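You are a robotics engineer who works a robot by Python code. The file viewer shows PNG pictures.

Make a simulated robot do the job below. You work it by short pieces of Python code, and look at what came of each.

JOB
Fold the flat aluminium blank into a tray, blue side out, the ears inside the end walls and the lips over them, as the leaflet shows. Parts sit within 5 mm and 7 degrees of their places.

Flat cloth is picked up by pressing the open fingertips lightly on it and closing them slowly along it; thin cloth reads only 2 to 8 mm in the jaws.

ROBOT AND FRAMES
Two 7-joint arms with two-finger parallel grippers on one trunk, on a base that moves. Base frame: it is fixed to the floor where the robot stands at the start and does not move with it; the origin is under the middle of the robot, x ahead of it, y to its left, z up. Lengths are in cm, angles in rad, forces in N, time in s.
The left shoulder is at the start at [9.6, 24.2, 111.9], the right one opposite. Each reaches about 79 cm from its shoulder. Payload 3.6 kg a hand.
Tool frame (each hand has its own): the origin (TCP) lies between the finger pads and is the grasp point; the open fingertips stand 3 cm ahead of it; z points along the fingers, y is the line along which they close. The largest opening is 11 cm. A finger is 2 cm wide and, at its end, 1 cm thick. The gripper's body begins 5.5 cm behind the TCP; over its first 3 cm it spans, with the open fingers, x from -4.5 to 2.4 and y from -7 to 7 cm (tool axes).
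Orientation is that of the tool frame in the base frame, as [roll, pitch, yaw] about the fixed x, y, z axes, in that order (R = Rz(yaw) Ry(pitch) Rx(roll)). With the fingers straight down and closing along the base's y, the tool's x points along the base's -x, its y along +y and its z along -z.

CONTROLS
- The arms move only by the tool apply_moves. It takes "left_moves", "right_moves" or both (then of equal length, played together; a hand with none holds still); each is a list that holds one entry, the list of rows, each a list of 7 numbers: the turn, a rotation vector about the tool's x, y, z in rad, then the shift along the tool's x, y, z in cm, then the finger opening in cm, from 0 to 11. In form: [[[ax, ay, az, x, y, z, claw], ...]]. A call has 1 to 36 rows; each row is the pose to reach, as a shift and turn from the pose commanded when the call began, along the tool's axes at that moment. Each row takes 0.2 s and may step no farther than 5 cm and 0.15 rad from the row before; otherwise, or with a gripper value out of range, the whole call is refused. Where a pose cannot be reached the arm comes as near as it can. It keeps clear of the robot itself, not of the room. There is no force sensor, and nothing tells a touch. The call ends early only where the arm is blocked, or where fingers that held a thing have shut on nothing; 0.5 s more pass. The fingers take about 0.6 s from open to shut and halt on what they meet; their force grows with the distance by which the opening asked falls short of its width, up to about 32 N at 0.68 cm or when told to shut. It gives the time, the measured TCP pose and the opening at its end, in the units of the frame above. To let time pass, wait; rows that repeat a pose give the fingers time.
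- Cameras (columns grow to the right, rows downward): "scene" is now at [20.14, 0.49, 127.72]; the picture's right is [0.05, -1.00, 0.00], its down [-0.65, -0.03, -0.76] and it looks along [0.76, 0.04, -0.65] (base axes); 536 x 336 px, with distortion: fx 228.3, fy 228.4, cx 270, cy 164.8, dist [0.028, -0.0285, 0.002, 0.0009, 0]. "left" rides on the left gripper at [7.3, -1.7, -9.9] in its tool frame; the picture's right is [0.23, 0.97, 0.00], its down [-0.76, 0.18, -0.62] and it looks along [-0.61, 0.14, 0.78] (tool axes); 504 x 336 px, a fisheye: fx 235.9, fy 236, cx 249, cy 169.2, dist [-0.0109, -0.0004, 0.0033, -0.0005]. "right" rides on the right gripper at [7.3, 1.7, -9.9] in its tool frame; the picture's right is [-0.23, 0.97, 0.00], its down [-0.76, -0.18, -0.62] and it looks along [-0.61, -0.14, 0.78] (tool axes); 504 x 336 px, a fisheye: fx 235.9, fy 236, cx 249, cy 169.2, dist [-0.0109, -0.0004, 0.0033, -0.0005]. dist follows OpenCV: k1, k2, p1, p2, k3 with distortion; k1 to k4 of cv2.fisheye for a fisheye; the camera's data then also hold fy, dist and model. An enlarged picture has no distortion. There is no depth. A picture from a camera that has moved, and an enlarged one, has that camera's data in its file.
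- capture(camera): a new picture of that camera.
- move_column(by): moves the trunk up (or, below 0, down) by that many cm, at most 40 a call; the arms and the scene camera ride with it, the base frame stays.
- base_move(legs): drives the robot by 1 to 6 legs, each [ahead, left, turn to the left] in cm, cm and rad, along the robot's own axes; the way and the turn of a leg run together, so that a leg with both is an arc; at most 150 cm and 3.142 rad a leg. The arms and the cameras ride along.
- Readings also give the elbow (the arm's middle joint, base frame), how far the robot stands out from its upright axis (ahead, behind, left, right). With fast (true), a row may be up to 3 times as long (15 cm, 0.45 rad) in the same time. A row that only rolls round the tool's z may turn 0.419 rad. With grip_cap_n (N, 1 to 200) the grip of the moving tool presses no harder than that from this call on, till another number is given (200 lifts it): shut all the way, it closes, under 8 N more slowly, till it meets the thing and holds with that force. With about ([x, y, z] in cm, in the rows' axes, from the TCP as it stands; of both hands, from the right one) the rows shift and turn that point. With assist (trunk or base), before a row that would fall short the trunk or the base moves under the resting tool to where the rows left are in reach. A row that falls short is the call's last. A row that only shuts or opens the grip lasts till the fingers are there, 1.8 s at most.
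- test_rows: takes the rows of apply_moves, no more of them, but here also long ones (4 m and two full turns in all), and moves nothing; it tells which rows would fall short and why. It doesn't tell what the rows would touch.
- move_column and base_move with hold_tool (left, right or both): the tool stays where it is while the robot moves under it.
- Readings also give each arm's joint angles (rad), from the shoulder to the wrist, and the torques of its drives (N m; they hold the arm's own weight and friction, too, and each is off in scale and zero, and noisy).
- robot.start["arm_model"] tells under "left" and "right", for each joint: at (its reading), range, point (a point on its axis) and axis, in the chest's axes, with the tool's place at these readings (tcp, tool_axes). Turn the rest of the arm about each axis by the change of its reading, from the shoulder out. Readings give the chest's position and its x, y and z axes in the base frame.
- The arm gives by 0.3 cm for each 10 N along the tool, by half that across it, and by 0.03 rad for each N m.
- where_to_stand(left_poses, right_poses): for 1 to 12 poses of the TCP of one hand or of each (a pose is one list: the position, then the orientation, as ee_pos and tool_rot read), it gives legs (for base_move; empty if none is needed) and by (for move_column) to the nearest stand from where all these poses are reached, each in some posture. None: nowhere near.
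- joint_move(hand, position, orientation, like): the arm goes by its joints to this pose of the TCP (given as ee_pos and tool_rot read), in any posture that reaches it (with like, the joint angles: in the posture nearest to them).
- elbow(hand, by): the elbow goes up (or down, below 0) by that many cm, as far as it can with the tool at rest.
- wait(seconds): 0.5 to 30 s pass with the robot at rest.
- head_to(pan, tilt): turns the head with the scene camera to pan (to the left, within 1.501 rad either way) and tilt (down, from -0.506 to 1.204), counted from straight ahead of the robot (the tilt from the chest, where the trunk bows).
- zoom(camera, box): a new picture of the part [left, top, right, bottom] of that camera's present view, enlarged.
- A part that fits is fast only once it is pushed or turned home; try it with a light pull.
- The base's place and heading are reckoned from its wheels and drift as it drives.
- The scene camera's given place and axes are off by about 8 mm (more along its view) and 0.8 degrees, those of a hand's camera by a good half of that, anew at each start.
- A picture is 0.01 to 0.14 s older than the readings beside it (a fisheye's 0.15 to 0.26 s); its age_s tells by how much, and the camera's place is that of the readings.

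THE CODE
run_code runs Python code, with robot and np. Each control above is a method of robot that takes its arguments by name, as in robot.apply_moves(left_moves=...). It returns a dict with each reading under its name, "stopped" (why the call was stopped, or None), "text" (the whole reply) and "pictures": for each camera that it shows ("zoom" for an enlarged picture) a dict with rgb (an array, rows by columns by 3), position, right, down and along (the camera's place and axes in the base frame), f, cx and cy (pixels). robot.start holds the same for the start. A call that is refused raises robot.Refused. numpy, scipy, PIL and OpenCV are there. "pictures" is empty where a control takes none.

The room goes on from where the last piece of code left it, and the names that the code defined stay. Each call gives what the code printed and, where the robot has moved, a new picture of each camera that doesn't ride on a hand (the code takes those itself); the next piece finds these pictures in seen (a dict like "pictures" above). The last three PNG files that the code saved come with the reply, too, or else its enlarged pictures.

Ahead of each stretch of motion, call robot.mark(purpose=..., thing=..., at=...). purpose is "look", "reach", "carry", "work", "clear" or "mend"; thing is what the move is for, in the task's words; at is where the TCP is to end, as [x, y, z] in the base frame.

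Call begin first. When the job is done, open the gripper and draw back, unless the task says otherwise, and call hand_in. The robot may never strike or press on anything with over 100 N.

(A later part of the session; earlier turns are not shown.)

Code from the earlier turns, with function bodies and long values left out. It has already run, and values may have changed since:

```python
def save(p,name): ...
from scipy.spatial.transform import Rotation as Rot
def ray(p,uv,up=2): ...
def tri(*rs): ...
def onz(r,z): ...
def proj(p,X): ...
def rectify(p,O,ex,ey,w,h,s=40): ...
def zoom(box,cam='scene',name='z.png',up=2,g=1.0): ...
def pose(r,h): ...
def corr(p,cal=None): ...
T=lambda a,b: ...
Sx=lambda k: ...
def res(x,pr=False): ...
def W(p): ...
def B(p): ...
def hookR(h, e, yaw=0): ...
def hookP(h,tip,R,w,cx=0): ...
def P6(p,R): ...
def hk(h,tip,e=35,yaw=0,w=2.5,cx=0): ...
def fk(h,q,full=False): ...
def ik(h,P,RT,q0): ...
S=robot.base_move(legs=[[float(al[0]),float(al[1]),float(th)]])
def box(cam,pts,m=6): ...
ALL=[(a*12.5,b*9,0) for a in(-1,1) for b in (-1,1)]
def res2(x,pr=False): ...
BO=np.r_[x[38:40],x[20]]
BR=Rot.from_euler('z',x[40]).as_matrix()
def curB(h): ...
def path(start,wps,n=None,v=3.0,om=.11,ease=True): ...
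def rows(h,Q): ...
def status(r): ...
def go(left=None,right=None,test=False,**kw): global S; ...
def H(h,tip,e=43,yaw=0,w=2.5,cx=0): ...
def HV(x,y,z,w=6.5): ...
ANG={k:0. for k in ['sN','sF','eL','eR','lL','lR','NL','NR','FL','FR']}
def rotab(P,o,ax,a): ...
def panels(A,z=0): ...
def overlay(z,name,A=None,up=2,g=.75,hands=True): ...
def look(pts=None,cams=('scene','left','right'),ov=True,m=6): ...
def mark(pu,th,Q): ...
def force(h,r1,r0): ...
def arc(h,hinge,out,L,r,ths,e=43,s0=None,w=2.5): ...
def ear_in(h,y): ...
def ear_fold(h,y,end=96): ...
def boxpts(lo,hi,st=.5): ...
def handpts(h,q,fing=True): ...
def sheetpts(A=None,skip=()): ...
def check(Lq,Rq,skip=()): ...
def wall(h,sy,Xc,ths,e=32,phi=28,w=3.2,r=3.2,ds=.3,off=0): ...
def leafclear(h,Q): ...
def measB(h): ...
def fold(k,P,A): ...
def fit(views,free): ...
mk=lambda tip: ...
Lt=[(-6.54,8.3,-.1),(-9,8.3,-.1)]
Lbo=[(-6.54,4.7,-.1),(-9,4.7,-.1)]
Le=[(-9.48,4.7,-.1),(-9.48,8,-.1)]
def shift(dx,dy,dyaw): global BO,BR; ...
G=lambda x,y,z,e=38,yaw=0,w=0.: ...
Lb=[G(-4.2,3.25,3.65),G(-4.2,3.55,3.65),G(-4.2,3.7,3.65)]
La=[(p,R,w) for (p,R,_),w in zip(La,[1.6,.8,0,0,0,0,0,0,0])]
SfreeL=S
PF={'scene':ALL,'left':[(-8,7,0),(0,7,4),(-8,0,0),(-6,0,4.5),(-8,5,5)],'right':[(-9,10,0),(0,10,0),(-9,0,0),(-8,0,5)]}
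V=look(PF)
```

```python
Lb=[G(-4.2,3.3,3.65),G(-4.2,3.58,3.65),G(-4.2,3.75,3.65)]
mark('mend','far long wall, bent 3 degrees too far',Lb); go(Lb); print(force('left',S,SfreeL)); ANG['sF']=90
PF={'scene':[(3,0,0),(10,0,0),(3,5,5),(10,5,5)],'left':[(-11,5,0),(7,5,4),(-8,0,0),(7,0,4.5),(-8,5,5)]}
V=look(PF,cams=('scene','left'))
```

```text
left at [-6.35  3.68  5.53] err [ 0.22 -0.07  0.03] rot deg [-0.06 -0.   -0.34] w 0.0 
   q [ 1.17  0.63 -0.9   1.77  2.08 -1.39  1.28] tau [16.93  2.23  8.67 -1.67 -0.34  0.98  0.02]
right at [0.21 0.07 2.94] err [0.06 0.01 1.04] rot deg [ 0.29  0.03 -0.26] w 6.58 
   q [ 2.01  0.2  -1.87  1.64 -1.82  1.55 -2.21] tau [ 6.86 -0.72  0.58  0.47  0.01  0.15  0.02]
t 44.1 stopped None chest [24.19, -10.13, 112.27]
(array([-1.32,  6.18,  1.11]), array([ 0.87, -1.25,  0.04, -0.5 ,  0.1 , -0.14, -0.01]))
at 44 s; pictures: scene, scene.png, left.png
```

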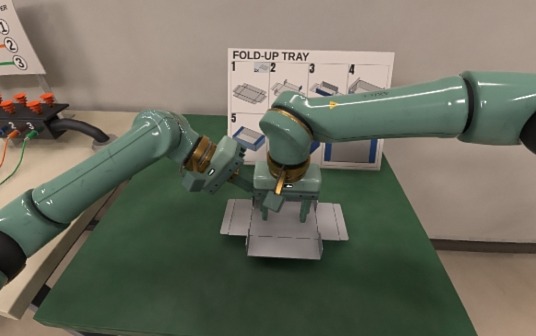

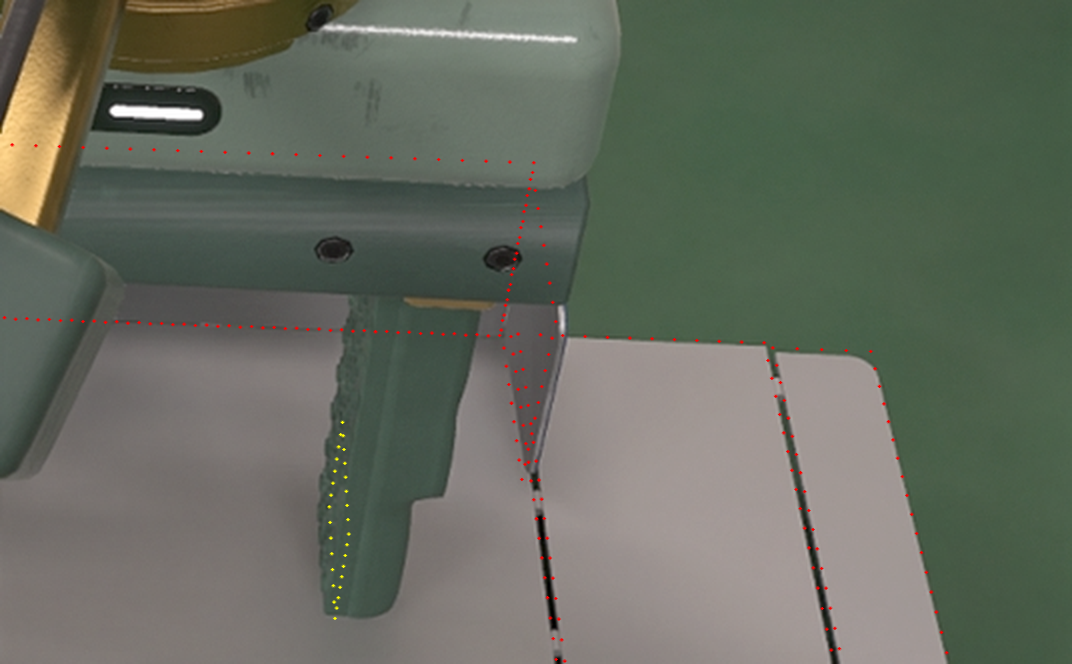

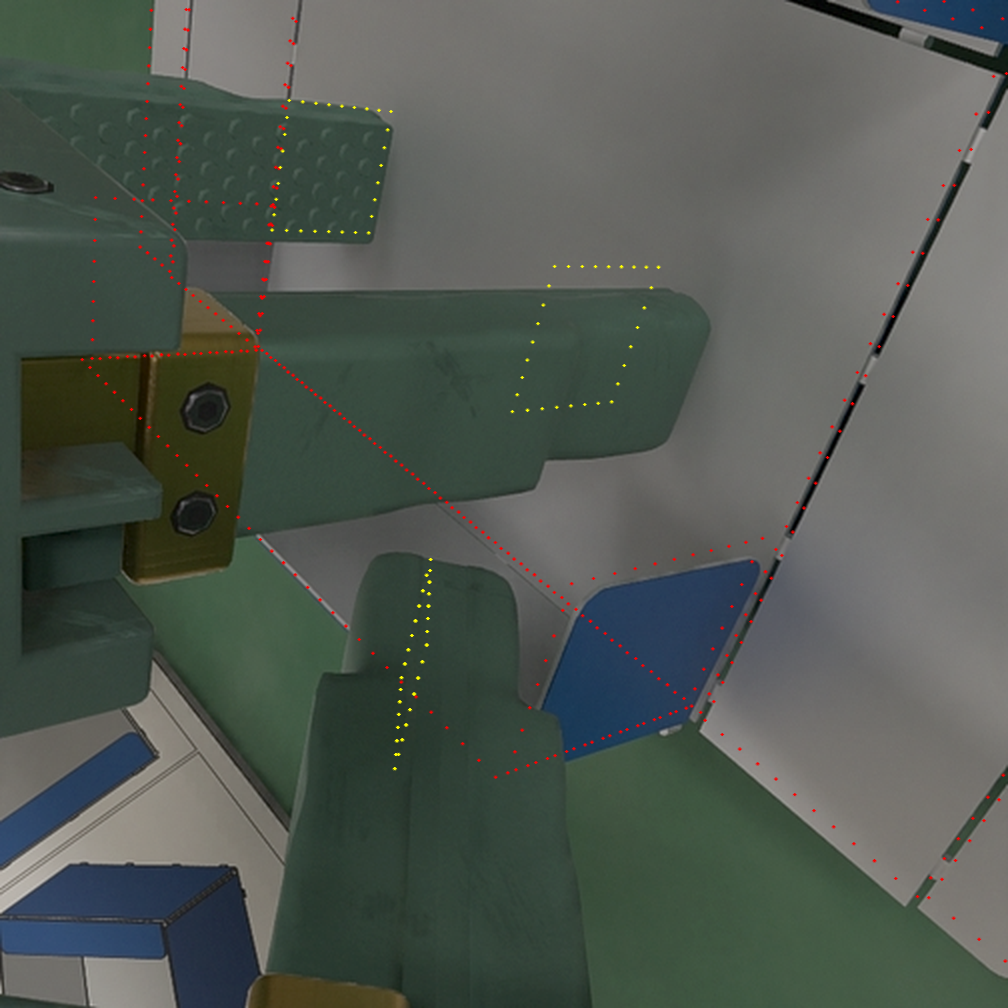

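```python
Top=[(-6,8.5,-.05),(0,8.5,-.05)]
fit([(V['left'],[('sF',Top,(260,537)),('sF',Top,(347,627)),('eL',(-6.72,4.5,0),(700,731)),('eL',(-10.6,4.5,0),(906,906)),('floor',(-6.66,3.78,0),(715,692)),('floor',(-6.66,1.26,0),(786,547)),('floor',(-6.66,-1.26,0),(870,368)),('floor',(-6.66,-3.78,0),(974,144)),('floor',(-5.45,-4.5,0),(913,37)),('floor',[(6.66,0,0),(6.66,4,0)],(299,10)),
('FL',Le,(610,588)),('FL',Le,(745,559)),('FL',Lt,(542,708)),('FL',Lt,(578,618)),('FL',Lbo,(690,719)),('FL',Lbo,(757,578))])],['sF','FL'])
zz=zoom(box('left',[(-7.5,5,0),(-7.5,0.5,0),(-6,0.5,4),(-6,5,4)]),cam='left',name='a.png',g=.7)
```

```text
{'sF': (92.7, 0.4), 'FL': (90.6, 0.4)}
[[ 0.03  0.26 -0.13 -0.12 -0.15 -0.47]]
[ 1.  0.  1. -0.  1.  0.  0. -0. -2. -0. -2.  1.  0. -0.  1. -1.  1. -1.  1. -1.  0.  1.  0.]
at 44 s; pictures: a.png
```

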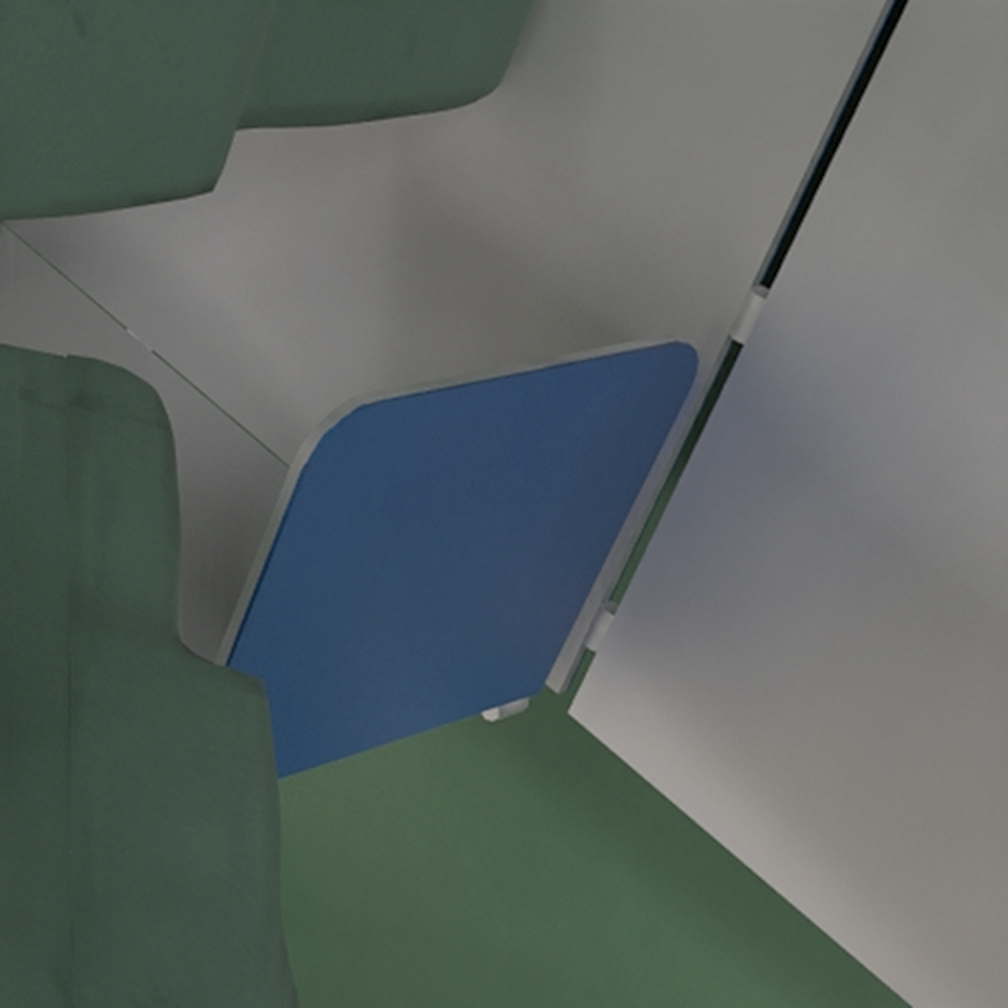

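```python
Lb=[G(-4.2,3.92,3.65),G(-4.2,4.07,3.65)]; go(Lb); print(force('left',S,SfreeL))
V=look(PF,cams=('left',))
zz=zoom(box('left',[(-7.5,5,0),(-7.5,0.5,0),(-6,0.5,4),(-6,5,4)]),cam='left',name='a.png',g=.7)
```

```text
left at [-6.47  3.78  5.44] err [ 0.09 -0.29 -0.06] rot deg [-0.17 -0.   -0.46] w 0.0 
   q [ 1.18  0.63 -0.91  1.76  2.09 -1.4   1.28] tau [17.56  2.    8.59 -1.71 -0.38  1.16  0.04]
right at [0.11 0.03 3.04] err [-0.03 -0.02  1.14] rot deg [ 0.35  0.08 -0.37] w 6.58 
   q [ 2.01  0.2  -1.87  1.64 -1.82  1.55 -2.21] tau [ 6.83 -0.29  0.45  0.96  0.09  0.02 -0.1 ]
t 44.8 stopped None chest [24.2, -10.12, 112.27]
(array([-0.16,  7.  ,  1.05]), array([ 1.36, -1.11, -0.1 , -0.49,  0.09, -0.14,  0.01]))
at 45 s; pictures: scene, left.png, a.png
```

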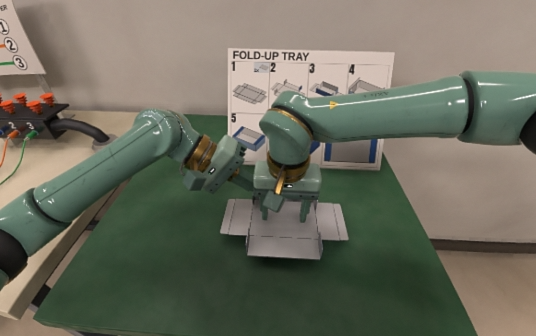

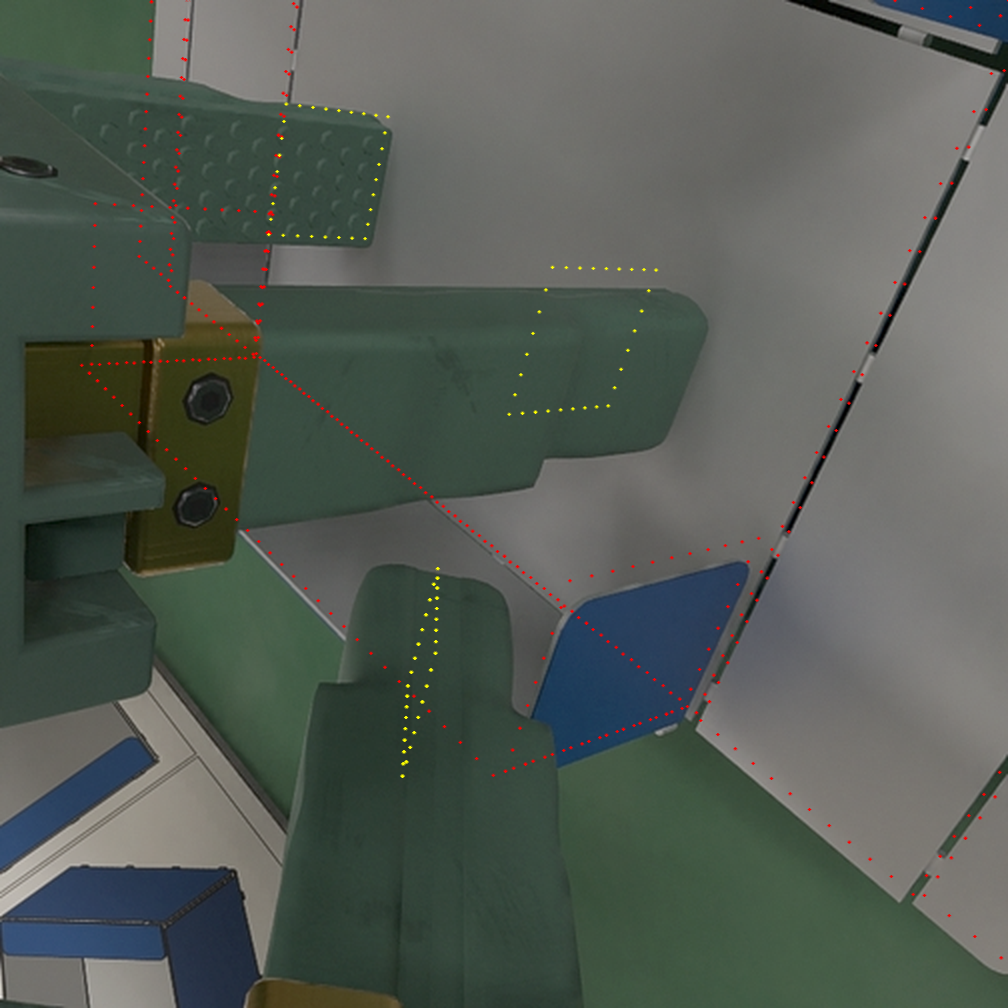

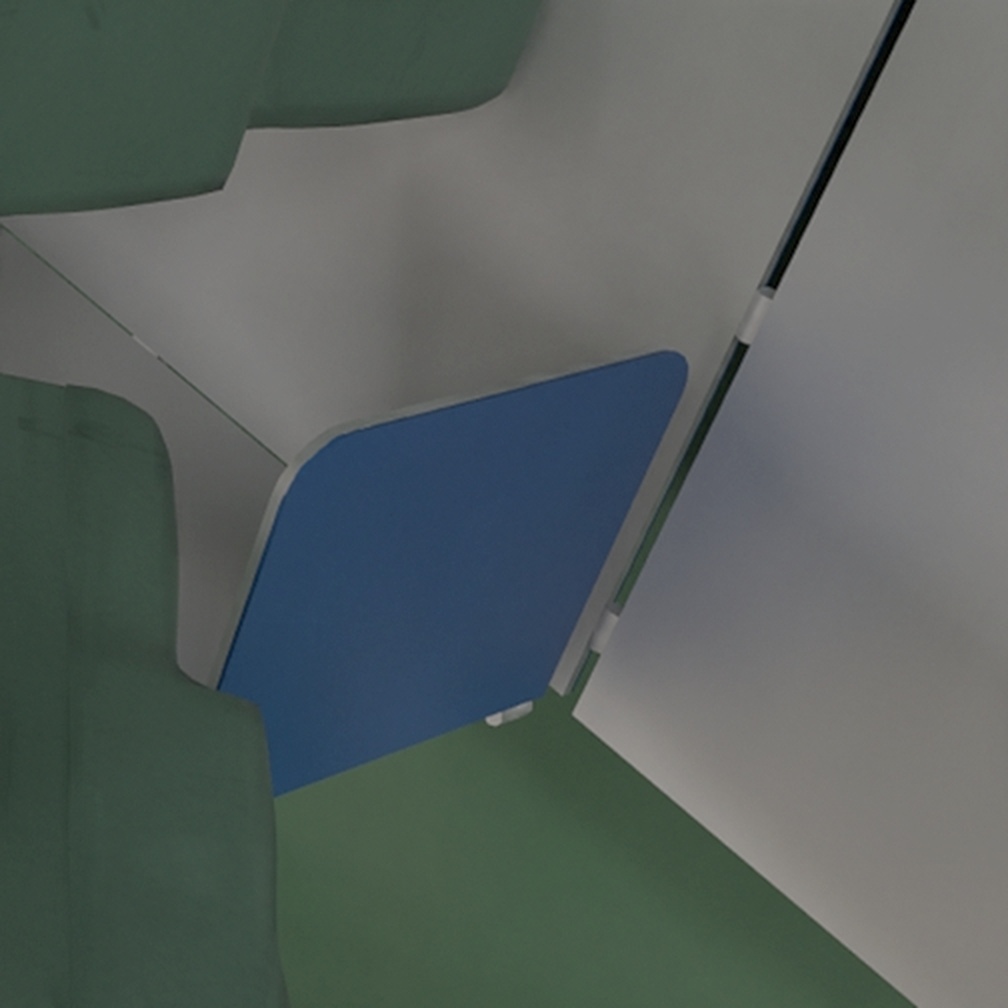

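```python
def conv(z1,z2,uv):
    return tuple(((np.array(uv)-.5)/2-[z1['cx'],z1['cy']])/z1['f']*z2['f']*2+2*np.array([z2['cx'],z2['cy']])+.5)
c=lambda uv:conv(zz,V['left'],uv)
fit([(V['left'],[('sF',Top,(242,531)),('sF',Top,(343,638)),('eL',(-6.72,4.5,0),c((572,714))),('eL',(-10.6,4.5,0),(901,902)),('floor',(-6.66,3.78,0),c((605,632))),('floor',(-6.66,1.26,0),c((754,317))),('floor',(-6.66,-1.26,0),(867,365)),('floor',(-6.66,-3.78,0),(973,142)),('floor',(-5.45,-4.5,0),(912,35)),('floor',[(6.66,0,0),(6.66,4,0)],(300,10)),
('FL',Le,c((350,433))),('FL',Le,c((655,352))),('FL',Lt,c((219,684))),('FL',Lt,c((288,490))),('FL',Lbo,c((546,694))),('FL',Lbo,c((682,395)))])],['sF','FL']);
```

```text
{'sF': (89.7, 0.4), 'FL': (90.3, 0.4)}
[[ 0.04  0.24 -0.15 -0.08 -0.07 -0.66]]
[ 2. -1.  0. -0.  0.  1. -0. -1.  0. -0. -2.  2. -0. -1.  1. -1.  1. -1.  1. -1. -0.  1.  0.]
at 45 s; pictures: none, as the robot has not moved
```

```python
go([G(-4.2,4.22,3.65)])
Lq=[G(-4.2,3.3,3.7),G(-4.9,3.0,4.5),G(-7.2,2.7,5.7)]
mark('clear','far long wall',Lq); go(Lq); ANG['sF']=89
V=look({'left':[(-11,5,0),(2,5,4),(-8,-2,0),(2,0,4.5),(-8,5,5)]},cams=('left',))
for KW in (dict(e=33,phi=26,w=2.2,r=3.1),dict(e=38,phi=28,w=2.4,r=3.1)):
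    IN,Lb=wall('left',-1,-4.0,[3,13,24,35,46,57,68,78,87,93,96],**KW)
    La=path(curB('left'),[G(-9.5,-2,5.2,38,4,1.2),G(-9.3,-8.5,3.8,36,14,KW['w']),G(-7.5,-11,1.6,35,22,KW['w']),IN[0]],n=10)+IN[1:]
    check(La,[measB('right')]); check(Lb,[measB('right')]); go(La+Lb,test=True)
```

```text
left at [-6.4   4.    5.45] err [ 0.16 -0.22 -0.05] rot deg [-0.17 -0.   -0.46] w 0.0 
   q [ 1.18  0.62 -0.91  1.75  2.09 -1.4   1.27] tau [17.6   1.86  8.84 -1.25 -0.38  1.27  0.02]
right at [0.11 0.04 3.04] err [-0.03 -0.01  1.14] rot deg [ 0.46 -0.03 -0.49] w 6.58 
   q [ 2.01  0.2  -1.87  1.64 -1.82  1.55 -2.21] tau [ 6.54 -0.99  0.46  1.09  0.16  0.09 -0.11]
t 45.2 stopped None chest [24.2, -10.11, 112.27]
left at [-9.54  2.63  7.54] err [ 0.02 -0.07 -0.01] rot deg [-0.06 -0.12  0.  ] w 0.0 
   q [ 1.18  0.73 -0.87  1.84  2.16 -1.41  1.3 ] tau [14.45  2.84  7.25 -0.25  0.67  0.7  -0.02]
right at [0.11 0.05 3.04] err [-0.03 -0.    1.14] rot deg [ 0.4   0.03 -0.49] w 6.58 
   q [ 2.01  0.2  -1.87  1.64 -1.82  1.55 -2.21] tau [ 6.9  -0.58  0.19  0.43  0.03  0.1  -0.12]
t 46.2 stopped None chest [24.25, -10.1, 112.27]
hands [2.5 2.8 2.9 2.9 3.9 5.5 6.  6.4 5.5 4.7 3.8 3.3]
L-sheet [2.4 3.1 4.1 3.7 3.3 3.  2.3 1.5 1.4 1.1 0.6 0.4]
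R-sheet [0.1 0.1 0.1 0.1 0.1 0.1 0.1 0.1 0.1 0.1 0.1 0.1]
minZ [ 0.   0.   0.   0.   0.   0.   0.   0.  -0.2 -1.  -1.6 -2.2]
hands [2.9 2.4 2.  1.7 1.6 1.4 1.4 1.4 1.4 1.4 1.4]
L-sheet [0.1 0.  0.  0.1 0.1 0.  0.  0.2 0.3 0.3 0.3]
R-sheet [0.1 0.1 0.1 0.1 0.1 0.1 0.1 0.1 0.1 0.1 0.1]
minZ [-1.8 -1.1 -0.3  0.   0.   0.   0.   0.   0.   0.   0. ]
23 left hand would fall short: row 7, 8, 9, 10, 11 (row 7: joint 4 at its end (1 is at the shoulder); short by 0.5 cm and 0.017 rad; another posture of the arm reaches the last pose; with assist the robot looks for a place from which the rows are in reach)
hands [2.5 2.8 2.9 2.9 3.9 5.5 5.9 6.1 4.7 3.4 2.7 2.5]
L-sheet [2.4 3.1 4.2 3.7 3.3 3.  2.2 1.4 1.4 1.1 0.6 0.4]
R-sheet [0.1 0.1 0.1 0.1 0.1 0.1 0.1 0.1 0.1 0.1 0.1 0.1]
minZ [ 0.   0.   0.   0.   0.   0.   0.   0.  -0.3 -0.9 -1.5 -2.2]
hands [2.1 1.6 0.9 0.8 0.6 0.4 0.4 0.5 0.4 0.5 0.4]
L-sheet [0.1 0.  0.  0.3 0.1 0.1 0.3 0.5 0.5 0.5 0.5]
R-sheet [0.1 0.1 0.1 0.1 0.1 0.1 0.1 0.1 0.1 0.1 0.1]
minZ [-1.8 -1.  -0.3  0.   0.   0.   0.   0.   0.   0.   0. ]
23 left hand would fall short: row 7, 8, 9, 10, 11 (row 7: joint 4 at its end (1 is at the shoulder); short by 0.8 cm and 0.017 rad; another posture of the arm reaches the last pose; with assist the robot looks for a place from which the rows are in reach)
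at 46 s; pictures: scene, left.png
```

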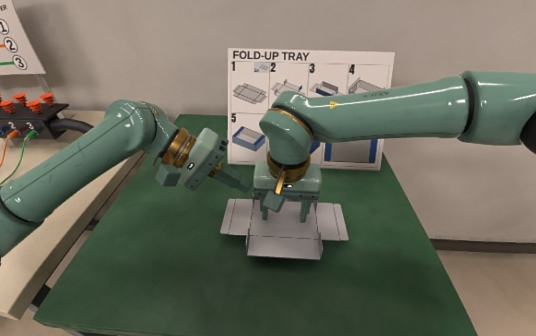

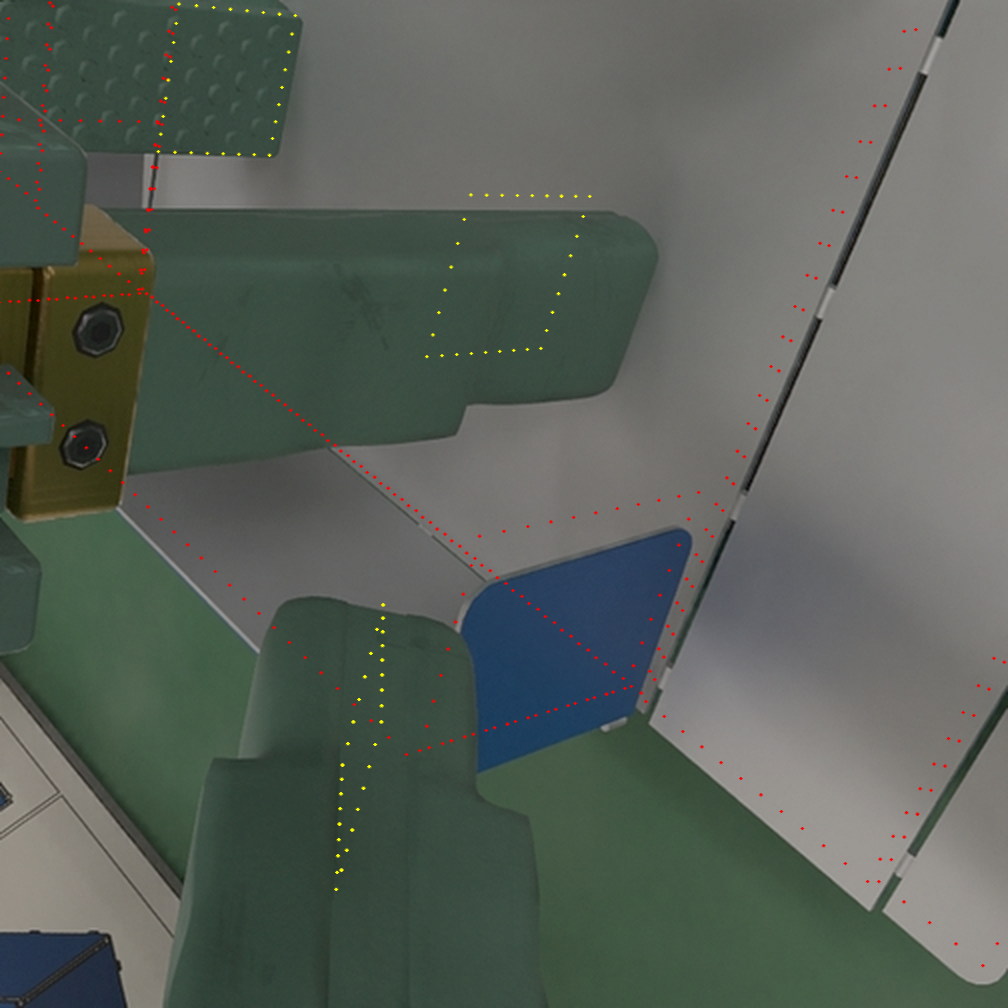

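```python
fit([(V['left'],[('sF',Top,(120,509)),('sF',Top,(257,650)),('eL',(-6.72,4.5,0),(650,725)),('eL',(-10.6,4.5,0),(872,911)),('floor',(-6.66,3.78,0),(664,679)),('floor',(-6.66,1.26,0),(738,506)),('floor',(-6.66,-1.26,0),(825,303)),('floor',(-6.66,-3.78,0),(932,56)),('floor',[(6.66,0,0),(6.66,4,0)],(155,170)),('floor',(-1.82,4.5,0),(426,530)),
('FL',Le,(505,580)),('FL',Le,(672,529)),('FL',Lbo,(634,711)),('FL',Lbo,(690,553))])],['sF','FL'])
for KW,Xc in ((dict(e=28,phi=24,w=2.1,r=3.15),-3.4),(dict(e=28,phi=22,w=2.1,r=3.2),-3.4),(dict(e=27,phi=24,w=2.1,r=3.15),-2.6)):
    IN,Lb=wall('left',-1,Xc,[3,13,24,35,46,57,68,78,87,93,96],**KW)
    La=path(curB('left'),[G(-9.3,-2,5.2,37,2,1.2),G(-9.0,-8.3,3.6,34,8,KW['w']),G(-7.0,-10.6,1.4,31,14,KW['w']),IN[0]],n=10)+IN[1:]
    check(La+Lb,[measB('right')]); go(La+Lb,test=True)
```

```text
{'sF': (85.5, 0.4), 'FL': (90.7, 0.5)}
[[-0.37 -0.    0.16 -0.01 -0.15 -1.18]]
[ 1. -1. -1. -2. -1.  0.  1. -2.  0.  0.  1. -0. -0. -0.  1.  0.  3. -1.  2. -0.  1.]
hands [2.4 2.7 2.7 3.  4.6 6.2 6.6 6.1 5.7 5.4 4.4 3.8 3.4 2.9 2.5 2.2 2.1 1.9 1.8 1.8 1.8 1.8 1.8]
L-sheet [2.4 3.1 3.9 3.4 2.9 2.3 1.2 1.3 1.2 1.1 0.6 0.4 0.1 0.  0.1 0.3 0.  0.  0.1 0.2 0.2 0.2 0.2]
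R-sheet [0.1 0.1 0.1 0.1 0.1 0.1 0.1 0.1 0.1 0.1 0.1 0.1 0.1 0.1 0.1 0.1 0.1 0.1 0.1 0.1 0.1 0.1 0.1]
minZ [ 0.   0.   0.   0.   0.   0.   0.  -0.2 -0.8 -1.1 -1.6 -2.2 -1.8 -1.  -0.2  0.   0.   0.   0.   0.   0.   0.   0. ]
23 left hand would fall short: row 9, 10 (row 9: joint 4 at its end (1 is at the shoulder); short by 0.7 cm and 0.052 rad; another posture of the arm reaches the last pose; with assist the robot looks for a place from which the rows are in reach)
hands [2.4 2.7 2.7 2.9 4.3 6.  6.5 6.2 5.8 5.5 4.4 3.8 3.4 3.  2.6 2.3 2.2 2.1 2.  2.  2.  2.  2. ]
L-sheet [2.4 3.  4.  3.4 3.  2.5 1.3 1.2 1.2 1.1 0.6 0.4 0.1 0.  0.  0.2 0.1 0.1 0.  0.2 0.3 0.3 0.3]
R-sheet [0.1 0.1 0.1 0.1 0.1 0.1 0.1 0.1 0.1 0.1 0.1 0.1 0.1 0.1 0.1 0.1 0.1 0.1 0.1 0.1 0.1 0.1 0.1]
minZ [ 0.   0.   0.   0.   0.   0.   0.   0.  -0.6 -1.1 -1.6 -2.1 -1.7 -1.  -0.2  0.   0.   0.   0.   0.   0.   0.   0. ]
23 left hand would fall short: row 10 (row 10: joint 4 at its end (1 is at the shoulder); short by 0.8 cm and 0.052 rad; another posture of the arm reaches the last pose; with assist the robot looks for a place from which the rows are in reach)
hands [2.4 2.7 2.7 3.  4.7 6.2 6.7 5.9 5.4 5.  4.  3.5 3.1 2.6 2.  1.7 1.6 1.4 1.2 1.2 1.2 1.2 1.2]
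L-sheet [2.4 3.1 3.9 3.4 2.8 2.3 1.1 1.3 1.2 1.1 0.6 0.4 0.1 0.  0.1 0.6 0.1 0.1 0.3 0.5 0.5 0.5 0.5]
R-sheet [0.1 0.1 0.1 0.1 0.1 0.1 0.1 0.1 0.1 0.1 0.1 0.1 0.1 0.1 0.1 0.1 0.1 0.1 0.1 0.1 0.1 0.1 0.1]
minZ [ 0.   0.   0.   0.   0.   0.   0.  -0.2 -0.8 -1.2 -1.7 -2.2 -1.8 -1.  -0.2  0.   0.   0.   0.   0.   0.   0.   0. ]
23 left hand would fall short: row 9, 10 (row 9: joint 4 at its end (1 is at the shoulder); short by 0.7 cm and 0.052 rad; another posture of the arm reaches the last pose; with assist the robot looks for a place from which the rows are in reach)
at 46 s; pictures: scene
```

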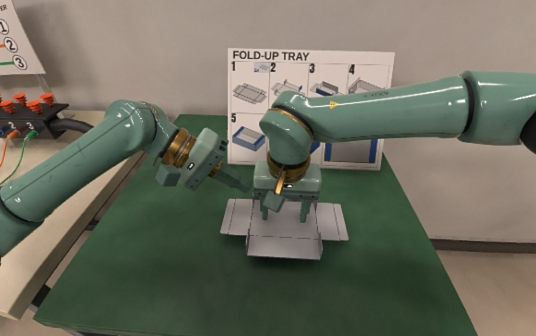

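```python
zz=zoom(box('left',[(-7.5,5,0),(-7.5,0.5,0),(-6,0.5,4),(-6,5,4)]),cam='left',name='a.png',g=.7)
zr=zoom(box('right',[(-8,6,0),(-4,0,0),(-8,0,0),(-7,5,4)]),cam='right',name='b.png',g=.7)
zs=zoom(box('scene',[(-9,6,0),(-4,0,0),(-9,0,0),(-7,5,4)]),cam='scene',name='c.png',g=.7)
```

```text
at 46 s; pictures: a.png, b.png, c.png
```

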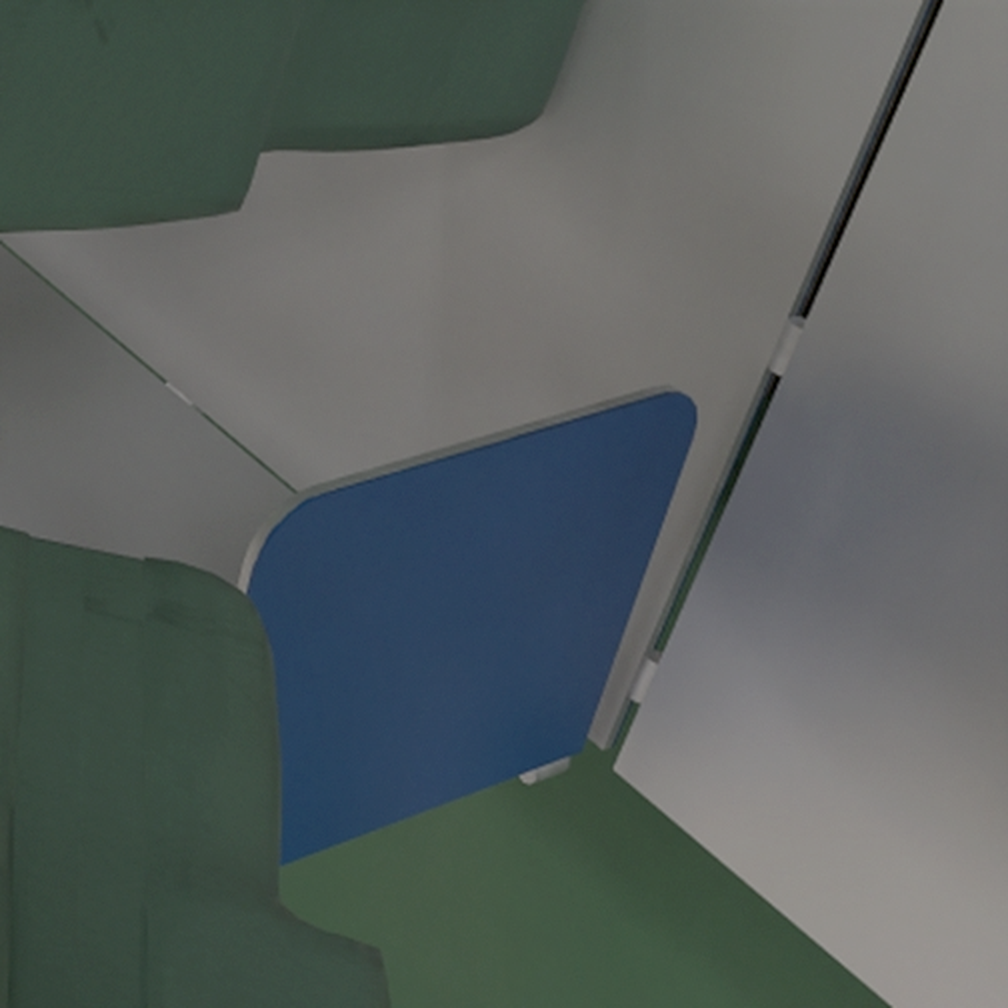

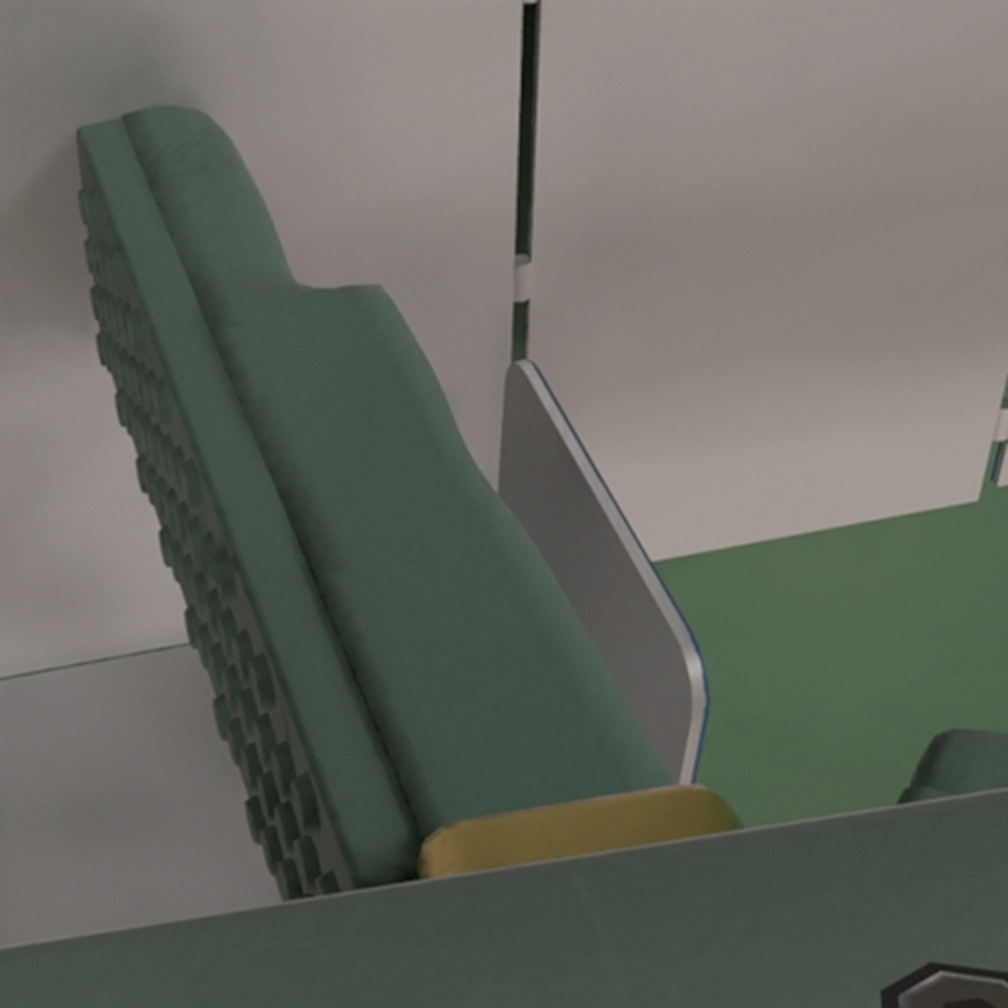

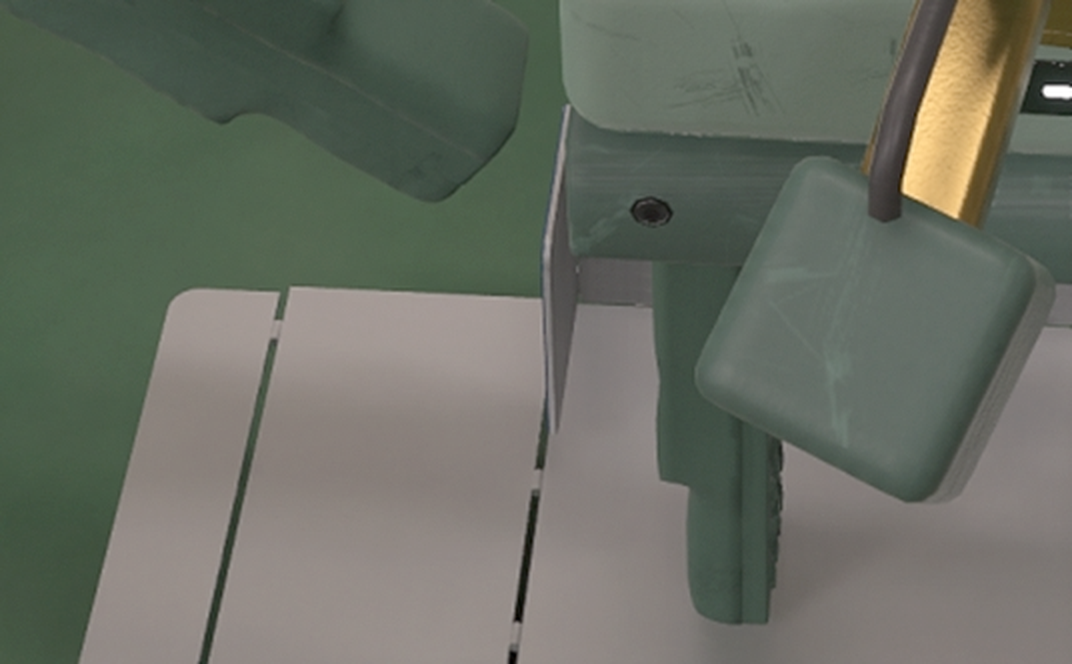

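```python
c=lambda uv:conv(zz,V['left'],uv)
Lh=[(-6.54,4.7,-.1),(-6.54,8,-.1)]
fit([(V['left'],[('sF',Top,(120,509)),('sF',Top,(257,650)),('eL',(-6.72,4.5,0),c((613,769))),('eL',(-10.6,4.5,0),(872,911)),('floor',(-6.66,3.78,0),c((644,681))),('floor',(-6.66,1.26,0),c((787,348))),('floor',(-6.66,-1.26,0),(825,303)),('floor',(-6.66,-3.78,0),(932,56)),('floor',[(6.66,0,0),(6.66,4,0)],(155,170)),('floor',(-1.82,4.5,0),c((180,393))),
('FL',Le,c((320,495))),('FL',Le,c((660,393))),('FL',Lbo,c((584,749))),('FL',Lbo,c((692,440))),('FL',Lh,c((582,751))),('FL',Lh,c((285,863))),('FL',Lt,c((249,588)))])],['sF','FL'])
fit([(zs,[('eL',(-10.6,4.5,0),(289,287)),('eL',[(-10.6,4.5,0),(-7,4.5,0)],(540,298)),('floor',(-6.66,1.26,0),(537,479)),('floor',(-6.66,-1.26,0),(516,634)),('sF',(-6.42,8.5,-.05),(567,104))])],['sF']);
```

```text
{'sF': (85.4, 0.4), 'FL': (90.7, 0.4)}
[[-0.36 -0.01  0.15 -0.   -0.13 -1.24]]
[ 0. -1.  0. -1. -2.  0.  0. -2. -0. -0.  1. -0. -0. -0.  1.  1.  3. -0.  1.  1.  1.  0.  1. -1.]
{'sF': (89.6, 0.7)}
[[ 0.    0.14  0.02  0.02 -0.12 -0.6 ]]
[-1.  0.  0. -0.  1.  0. -0.  1.  0.]
at 46 s; pictures: none, as the robot has not moved
```

```python
ANG['sF']=86; shift(0.02,0.06,-.6)
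KW=dict(e=28,phi=24,w=2.1,r=3.15); Xc=-3.3
IN,Lb=wall('left',-1,Xc,[3,13,24,35,46,57,68,78,87,92,95],**KW)
Gc=lambda x,y,z,e,yaw,w=2.1:H('left',(x,y,z),e=e,yaw=yaw,w=w,cx=-1)
La=path(curB('left'),[Gc(-9.3,-1,5.2,37,2,1.4),Gc(-9.3,-7.5,3.6,34,7),Gc(-7.2,-9.8,1.5,31,11),Gc(-4.7,-9.45,-.4,28,15)],n=10)+[Gc(-3.7,-8.75,-.95,28,19.5),IN[2]]
La=[(p,R,min(2.1,.7*(i+1))) for i,(p,R,w) in enumerate(La)]
check(La+Lb,[measB('right')]); t=robot.test_rows(left_moves=rows('left',La+Lb))['text']; print(t); assert 'every row' in t
mark('reach','near long wall',La); go(La); SfreeL=S
PN={'scene':ALL,'left':[(-9,-10,0),(7,-9,0),(-9,-2,3),(7,-2,3)],'right':[(-9,-10,0),(8,-10,0),(-9,0,3),(8,0,3)]}
V=look(PN)
```

```text
hands [2.2 2.3 2.2 2.4 3.9 5.8 6.4 6.6 5.7 5.1 4.3 3.7 3.4 2.9 2.4 2.2 2.1 1.9 1.8 1.8 1.8 1.8 1.8]
L-sheet [2.3 3.  4.  3.5 3.1 2.9 1.8 1.4 1.2 1.  0.7 0.4 0.1 0.1 0.  0.3 0.1 0.1 0.1 0.2 0.2 0.3 0.2]
R-sheet [0.1 0.1 0.1 0.1 0.1 0.1 0.1 0.1 0.1 0.1 0.1 0.1 0.1 0.1 0.1 0.1 0.1 0.1 0.1 0.1 0.1 0.1 0.1]
minZ [ 0.   0.   0.   0.   0.   0.   0.   0.  -0.5 -1.3 -1.8 -2.2 -1.8 -1.  -0.2  0.   0.   0.   0.   0.   0.   0.   0. ]
every row is in reach
left at [-4.33 -9.68  1.18] err [0.12 0.15 0.13] rot deg [ 0.13 -0.16 -0.08] w 2.11 
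   q [ 0.56  0.74 -0.81  2.45  1.05 -1.04  1.92] tau [ 8.28  2.85  4.05  1.97 -0.04  0.71  0.11]
right at [ 0.09 -0.01  3.04] err [-0.03 -0.01  1.14] rot deg [ 0.4   0.03 -0.37] w 6.58 
   q [ 2.01  0.2  -1.87  1.64 -1.82  1.55 -2.21] tau [ 6.21  0.08  0.25  0.9  -0.02 -0.16 -0.11]
t 49.0 stopped None chest [24.25, -10.11, 112.26]
at 49 s; pictures: scene, scene.png, left.png, right.png
```

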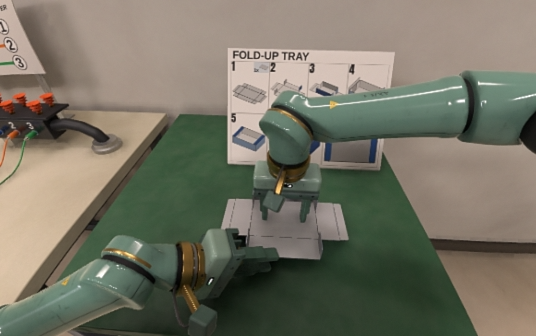

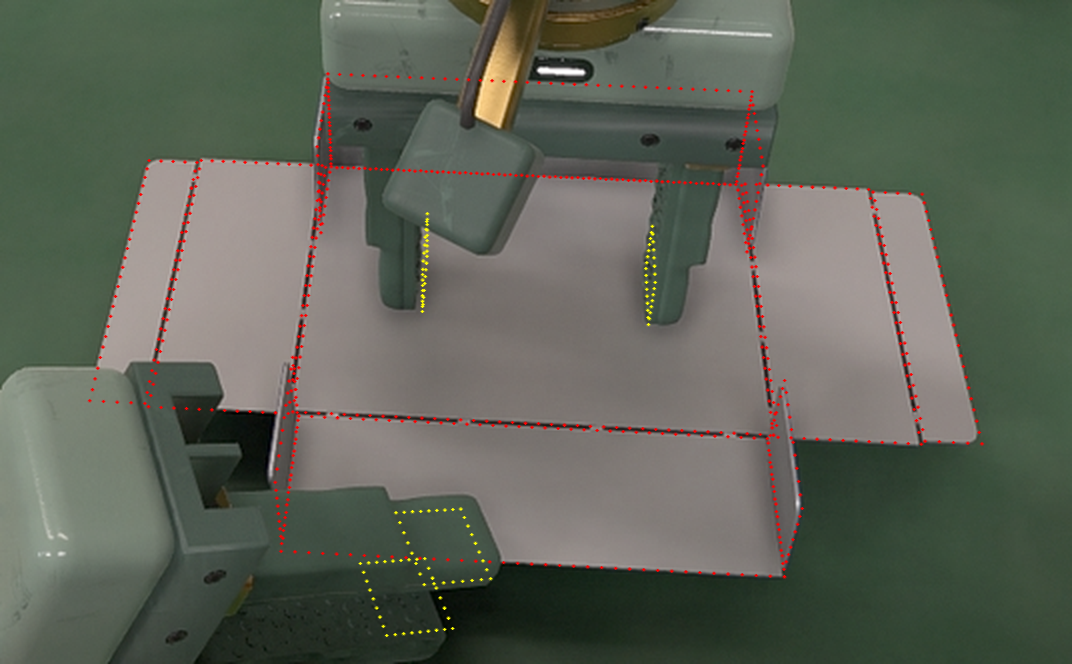

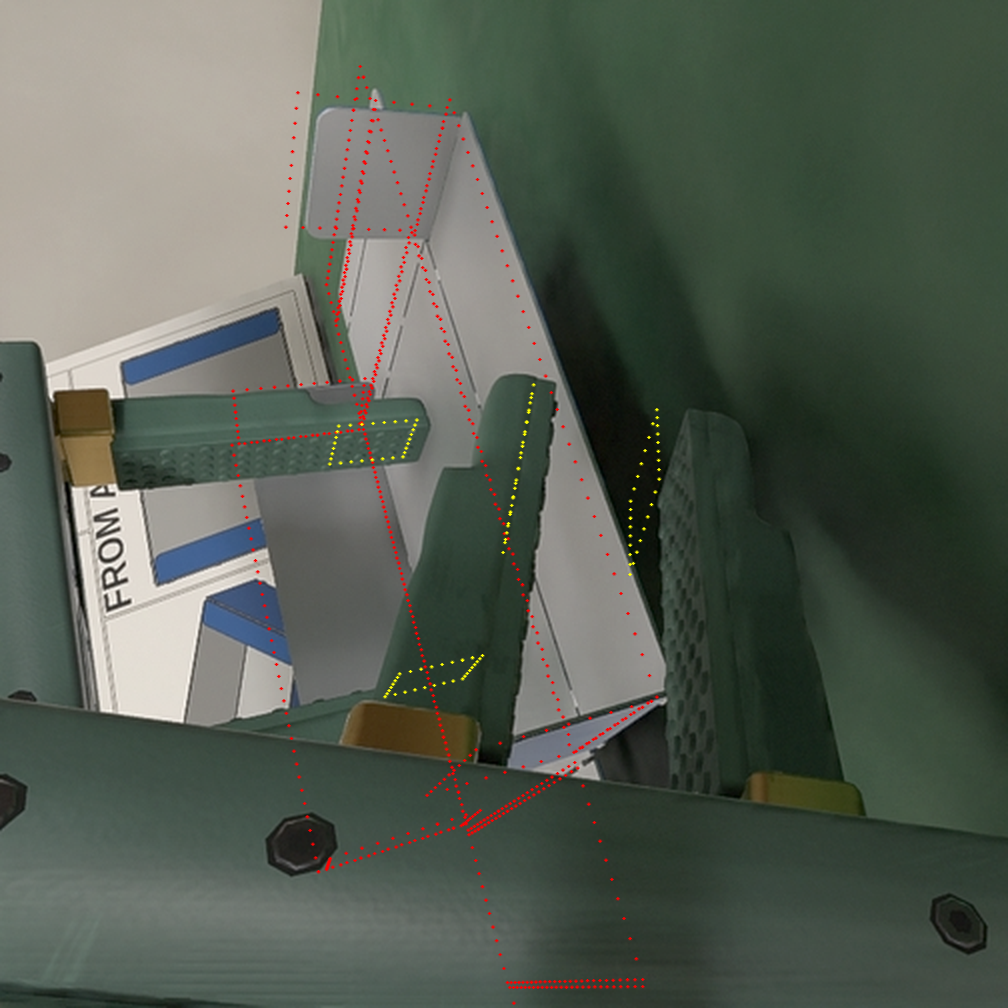

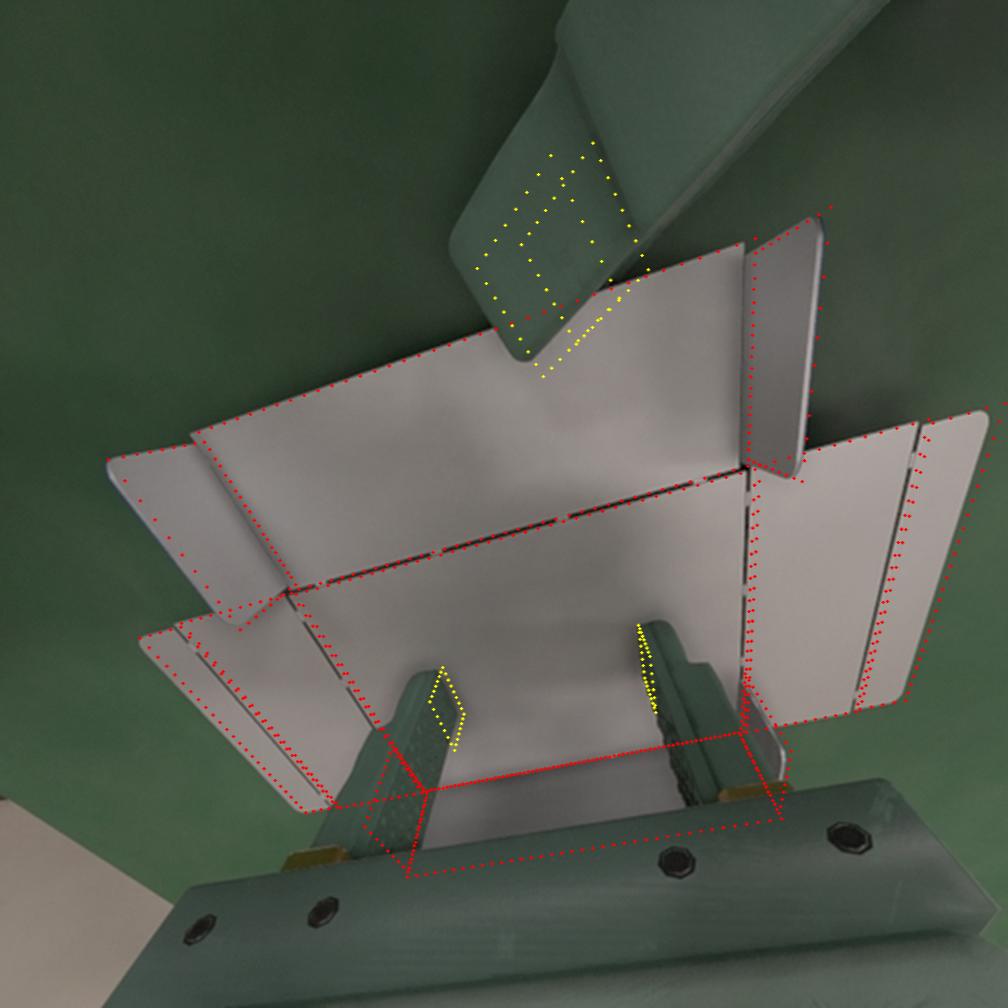

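```python
KW=dict(e=28,phi=24,w=2.1,r=3.05)
IN,Lb=wall('left',-1,Xc,[3,13,24,35,46,57,68,78,87,92,95],**KW)
mark('work','fold near long wall',Lb); go(Lb); print(force('left',S,SfreeL)); ANG['sN']=90
PN={'scene':ALL,'left':[(-9,-7,0),(9,-7,0),(-9,-2,4),(9,-2,4),(7,-5,5),(7,5,4)],'right':[(-9,-7,0),(9,-7,0),(-9,0,0),(9,0,0),(7,-5,4),(-7,-5,4)]}
V=look(PN)
```

```text
left at [-4.68 -6.43  5.2 ] err [ 0.18 -0.35 -0.05] rot deg [-0.23 -0.32 -0.42] w 2.12 
   q [ 0.76  0.73 -0.78  2.4   1.25 -1.11  1.96] tau [11.86  3.83  7.6  -1.98 -1.51  0.18  0.04]
right at [0.05 0.03 2.97] err [-0.07  0.03  1.07] rot deg [ 0.52  0.08 -0.95] w 6.58 
   q [ 2.01  0.2  -1.87  1.64 -1.82  1.55 -2.2 ] tau [ 6.5  -0.6   0.31  2.06  0.56  0.4  -0.27]
t 51.5 stopped None chest [24.2, -10.12, 112.26]
(array([-1.95, 10.03,  0.72]), array([ 1.46, -0.72,  0.35, -0.54,  0.33, -0.11, -0.07]))
at 51 s; pictures: scene, scene.png, left.png, right.png
```

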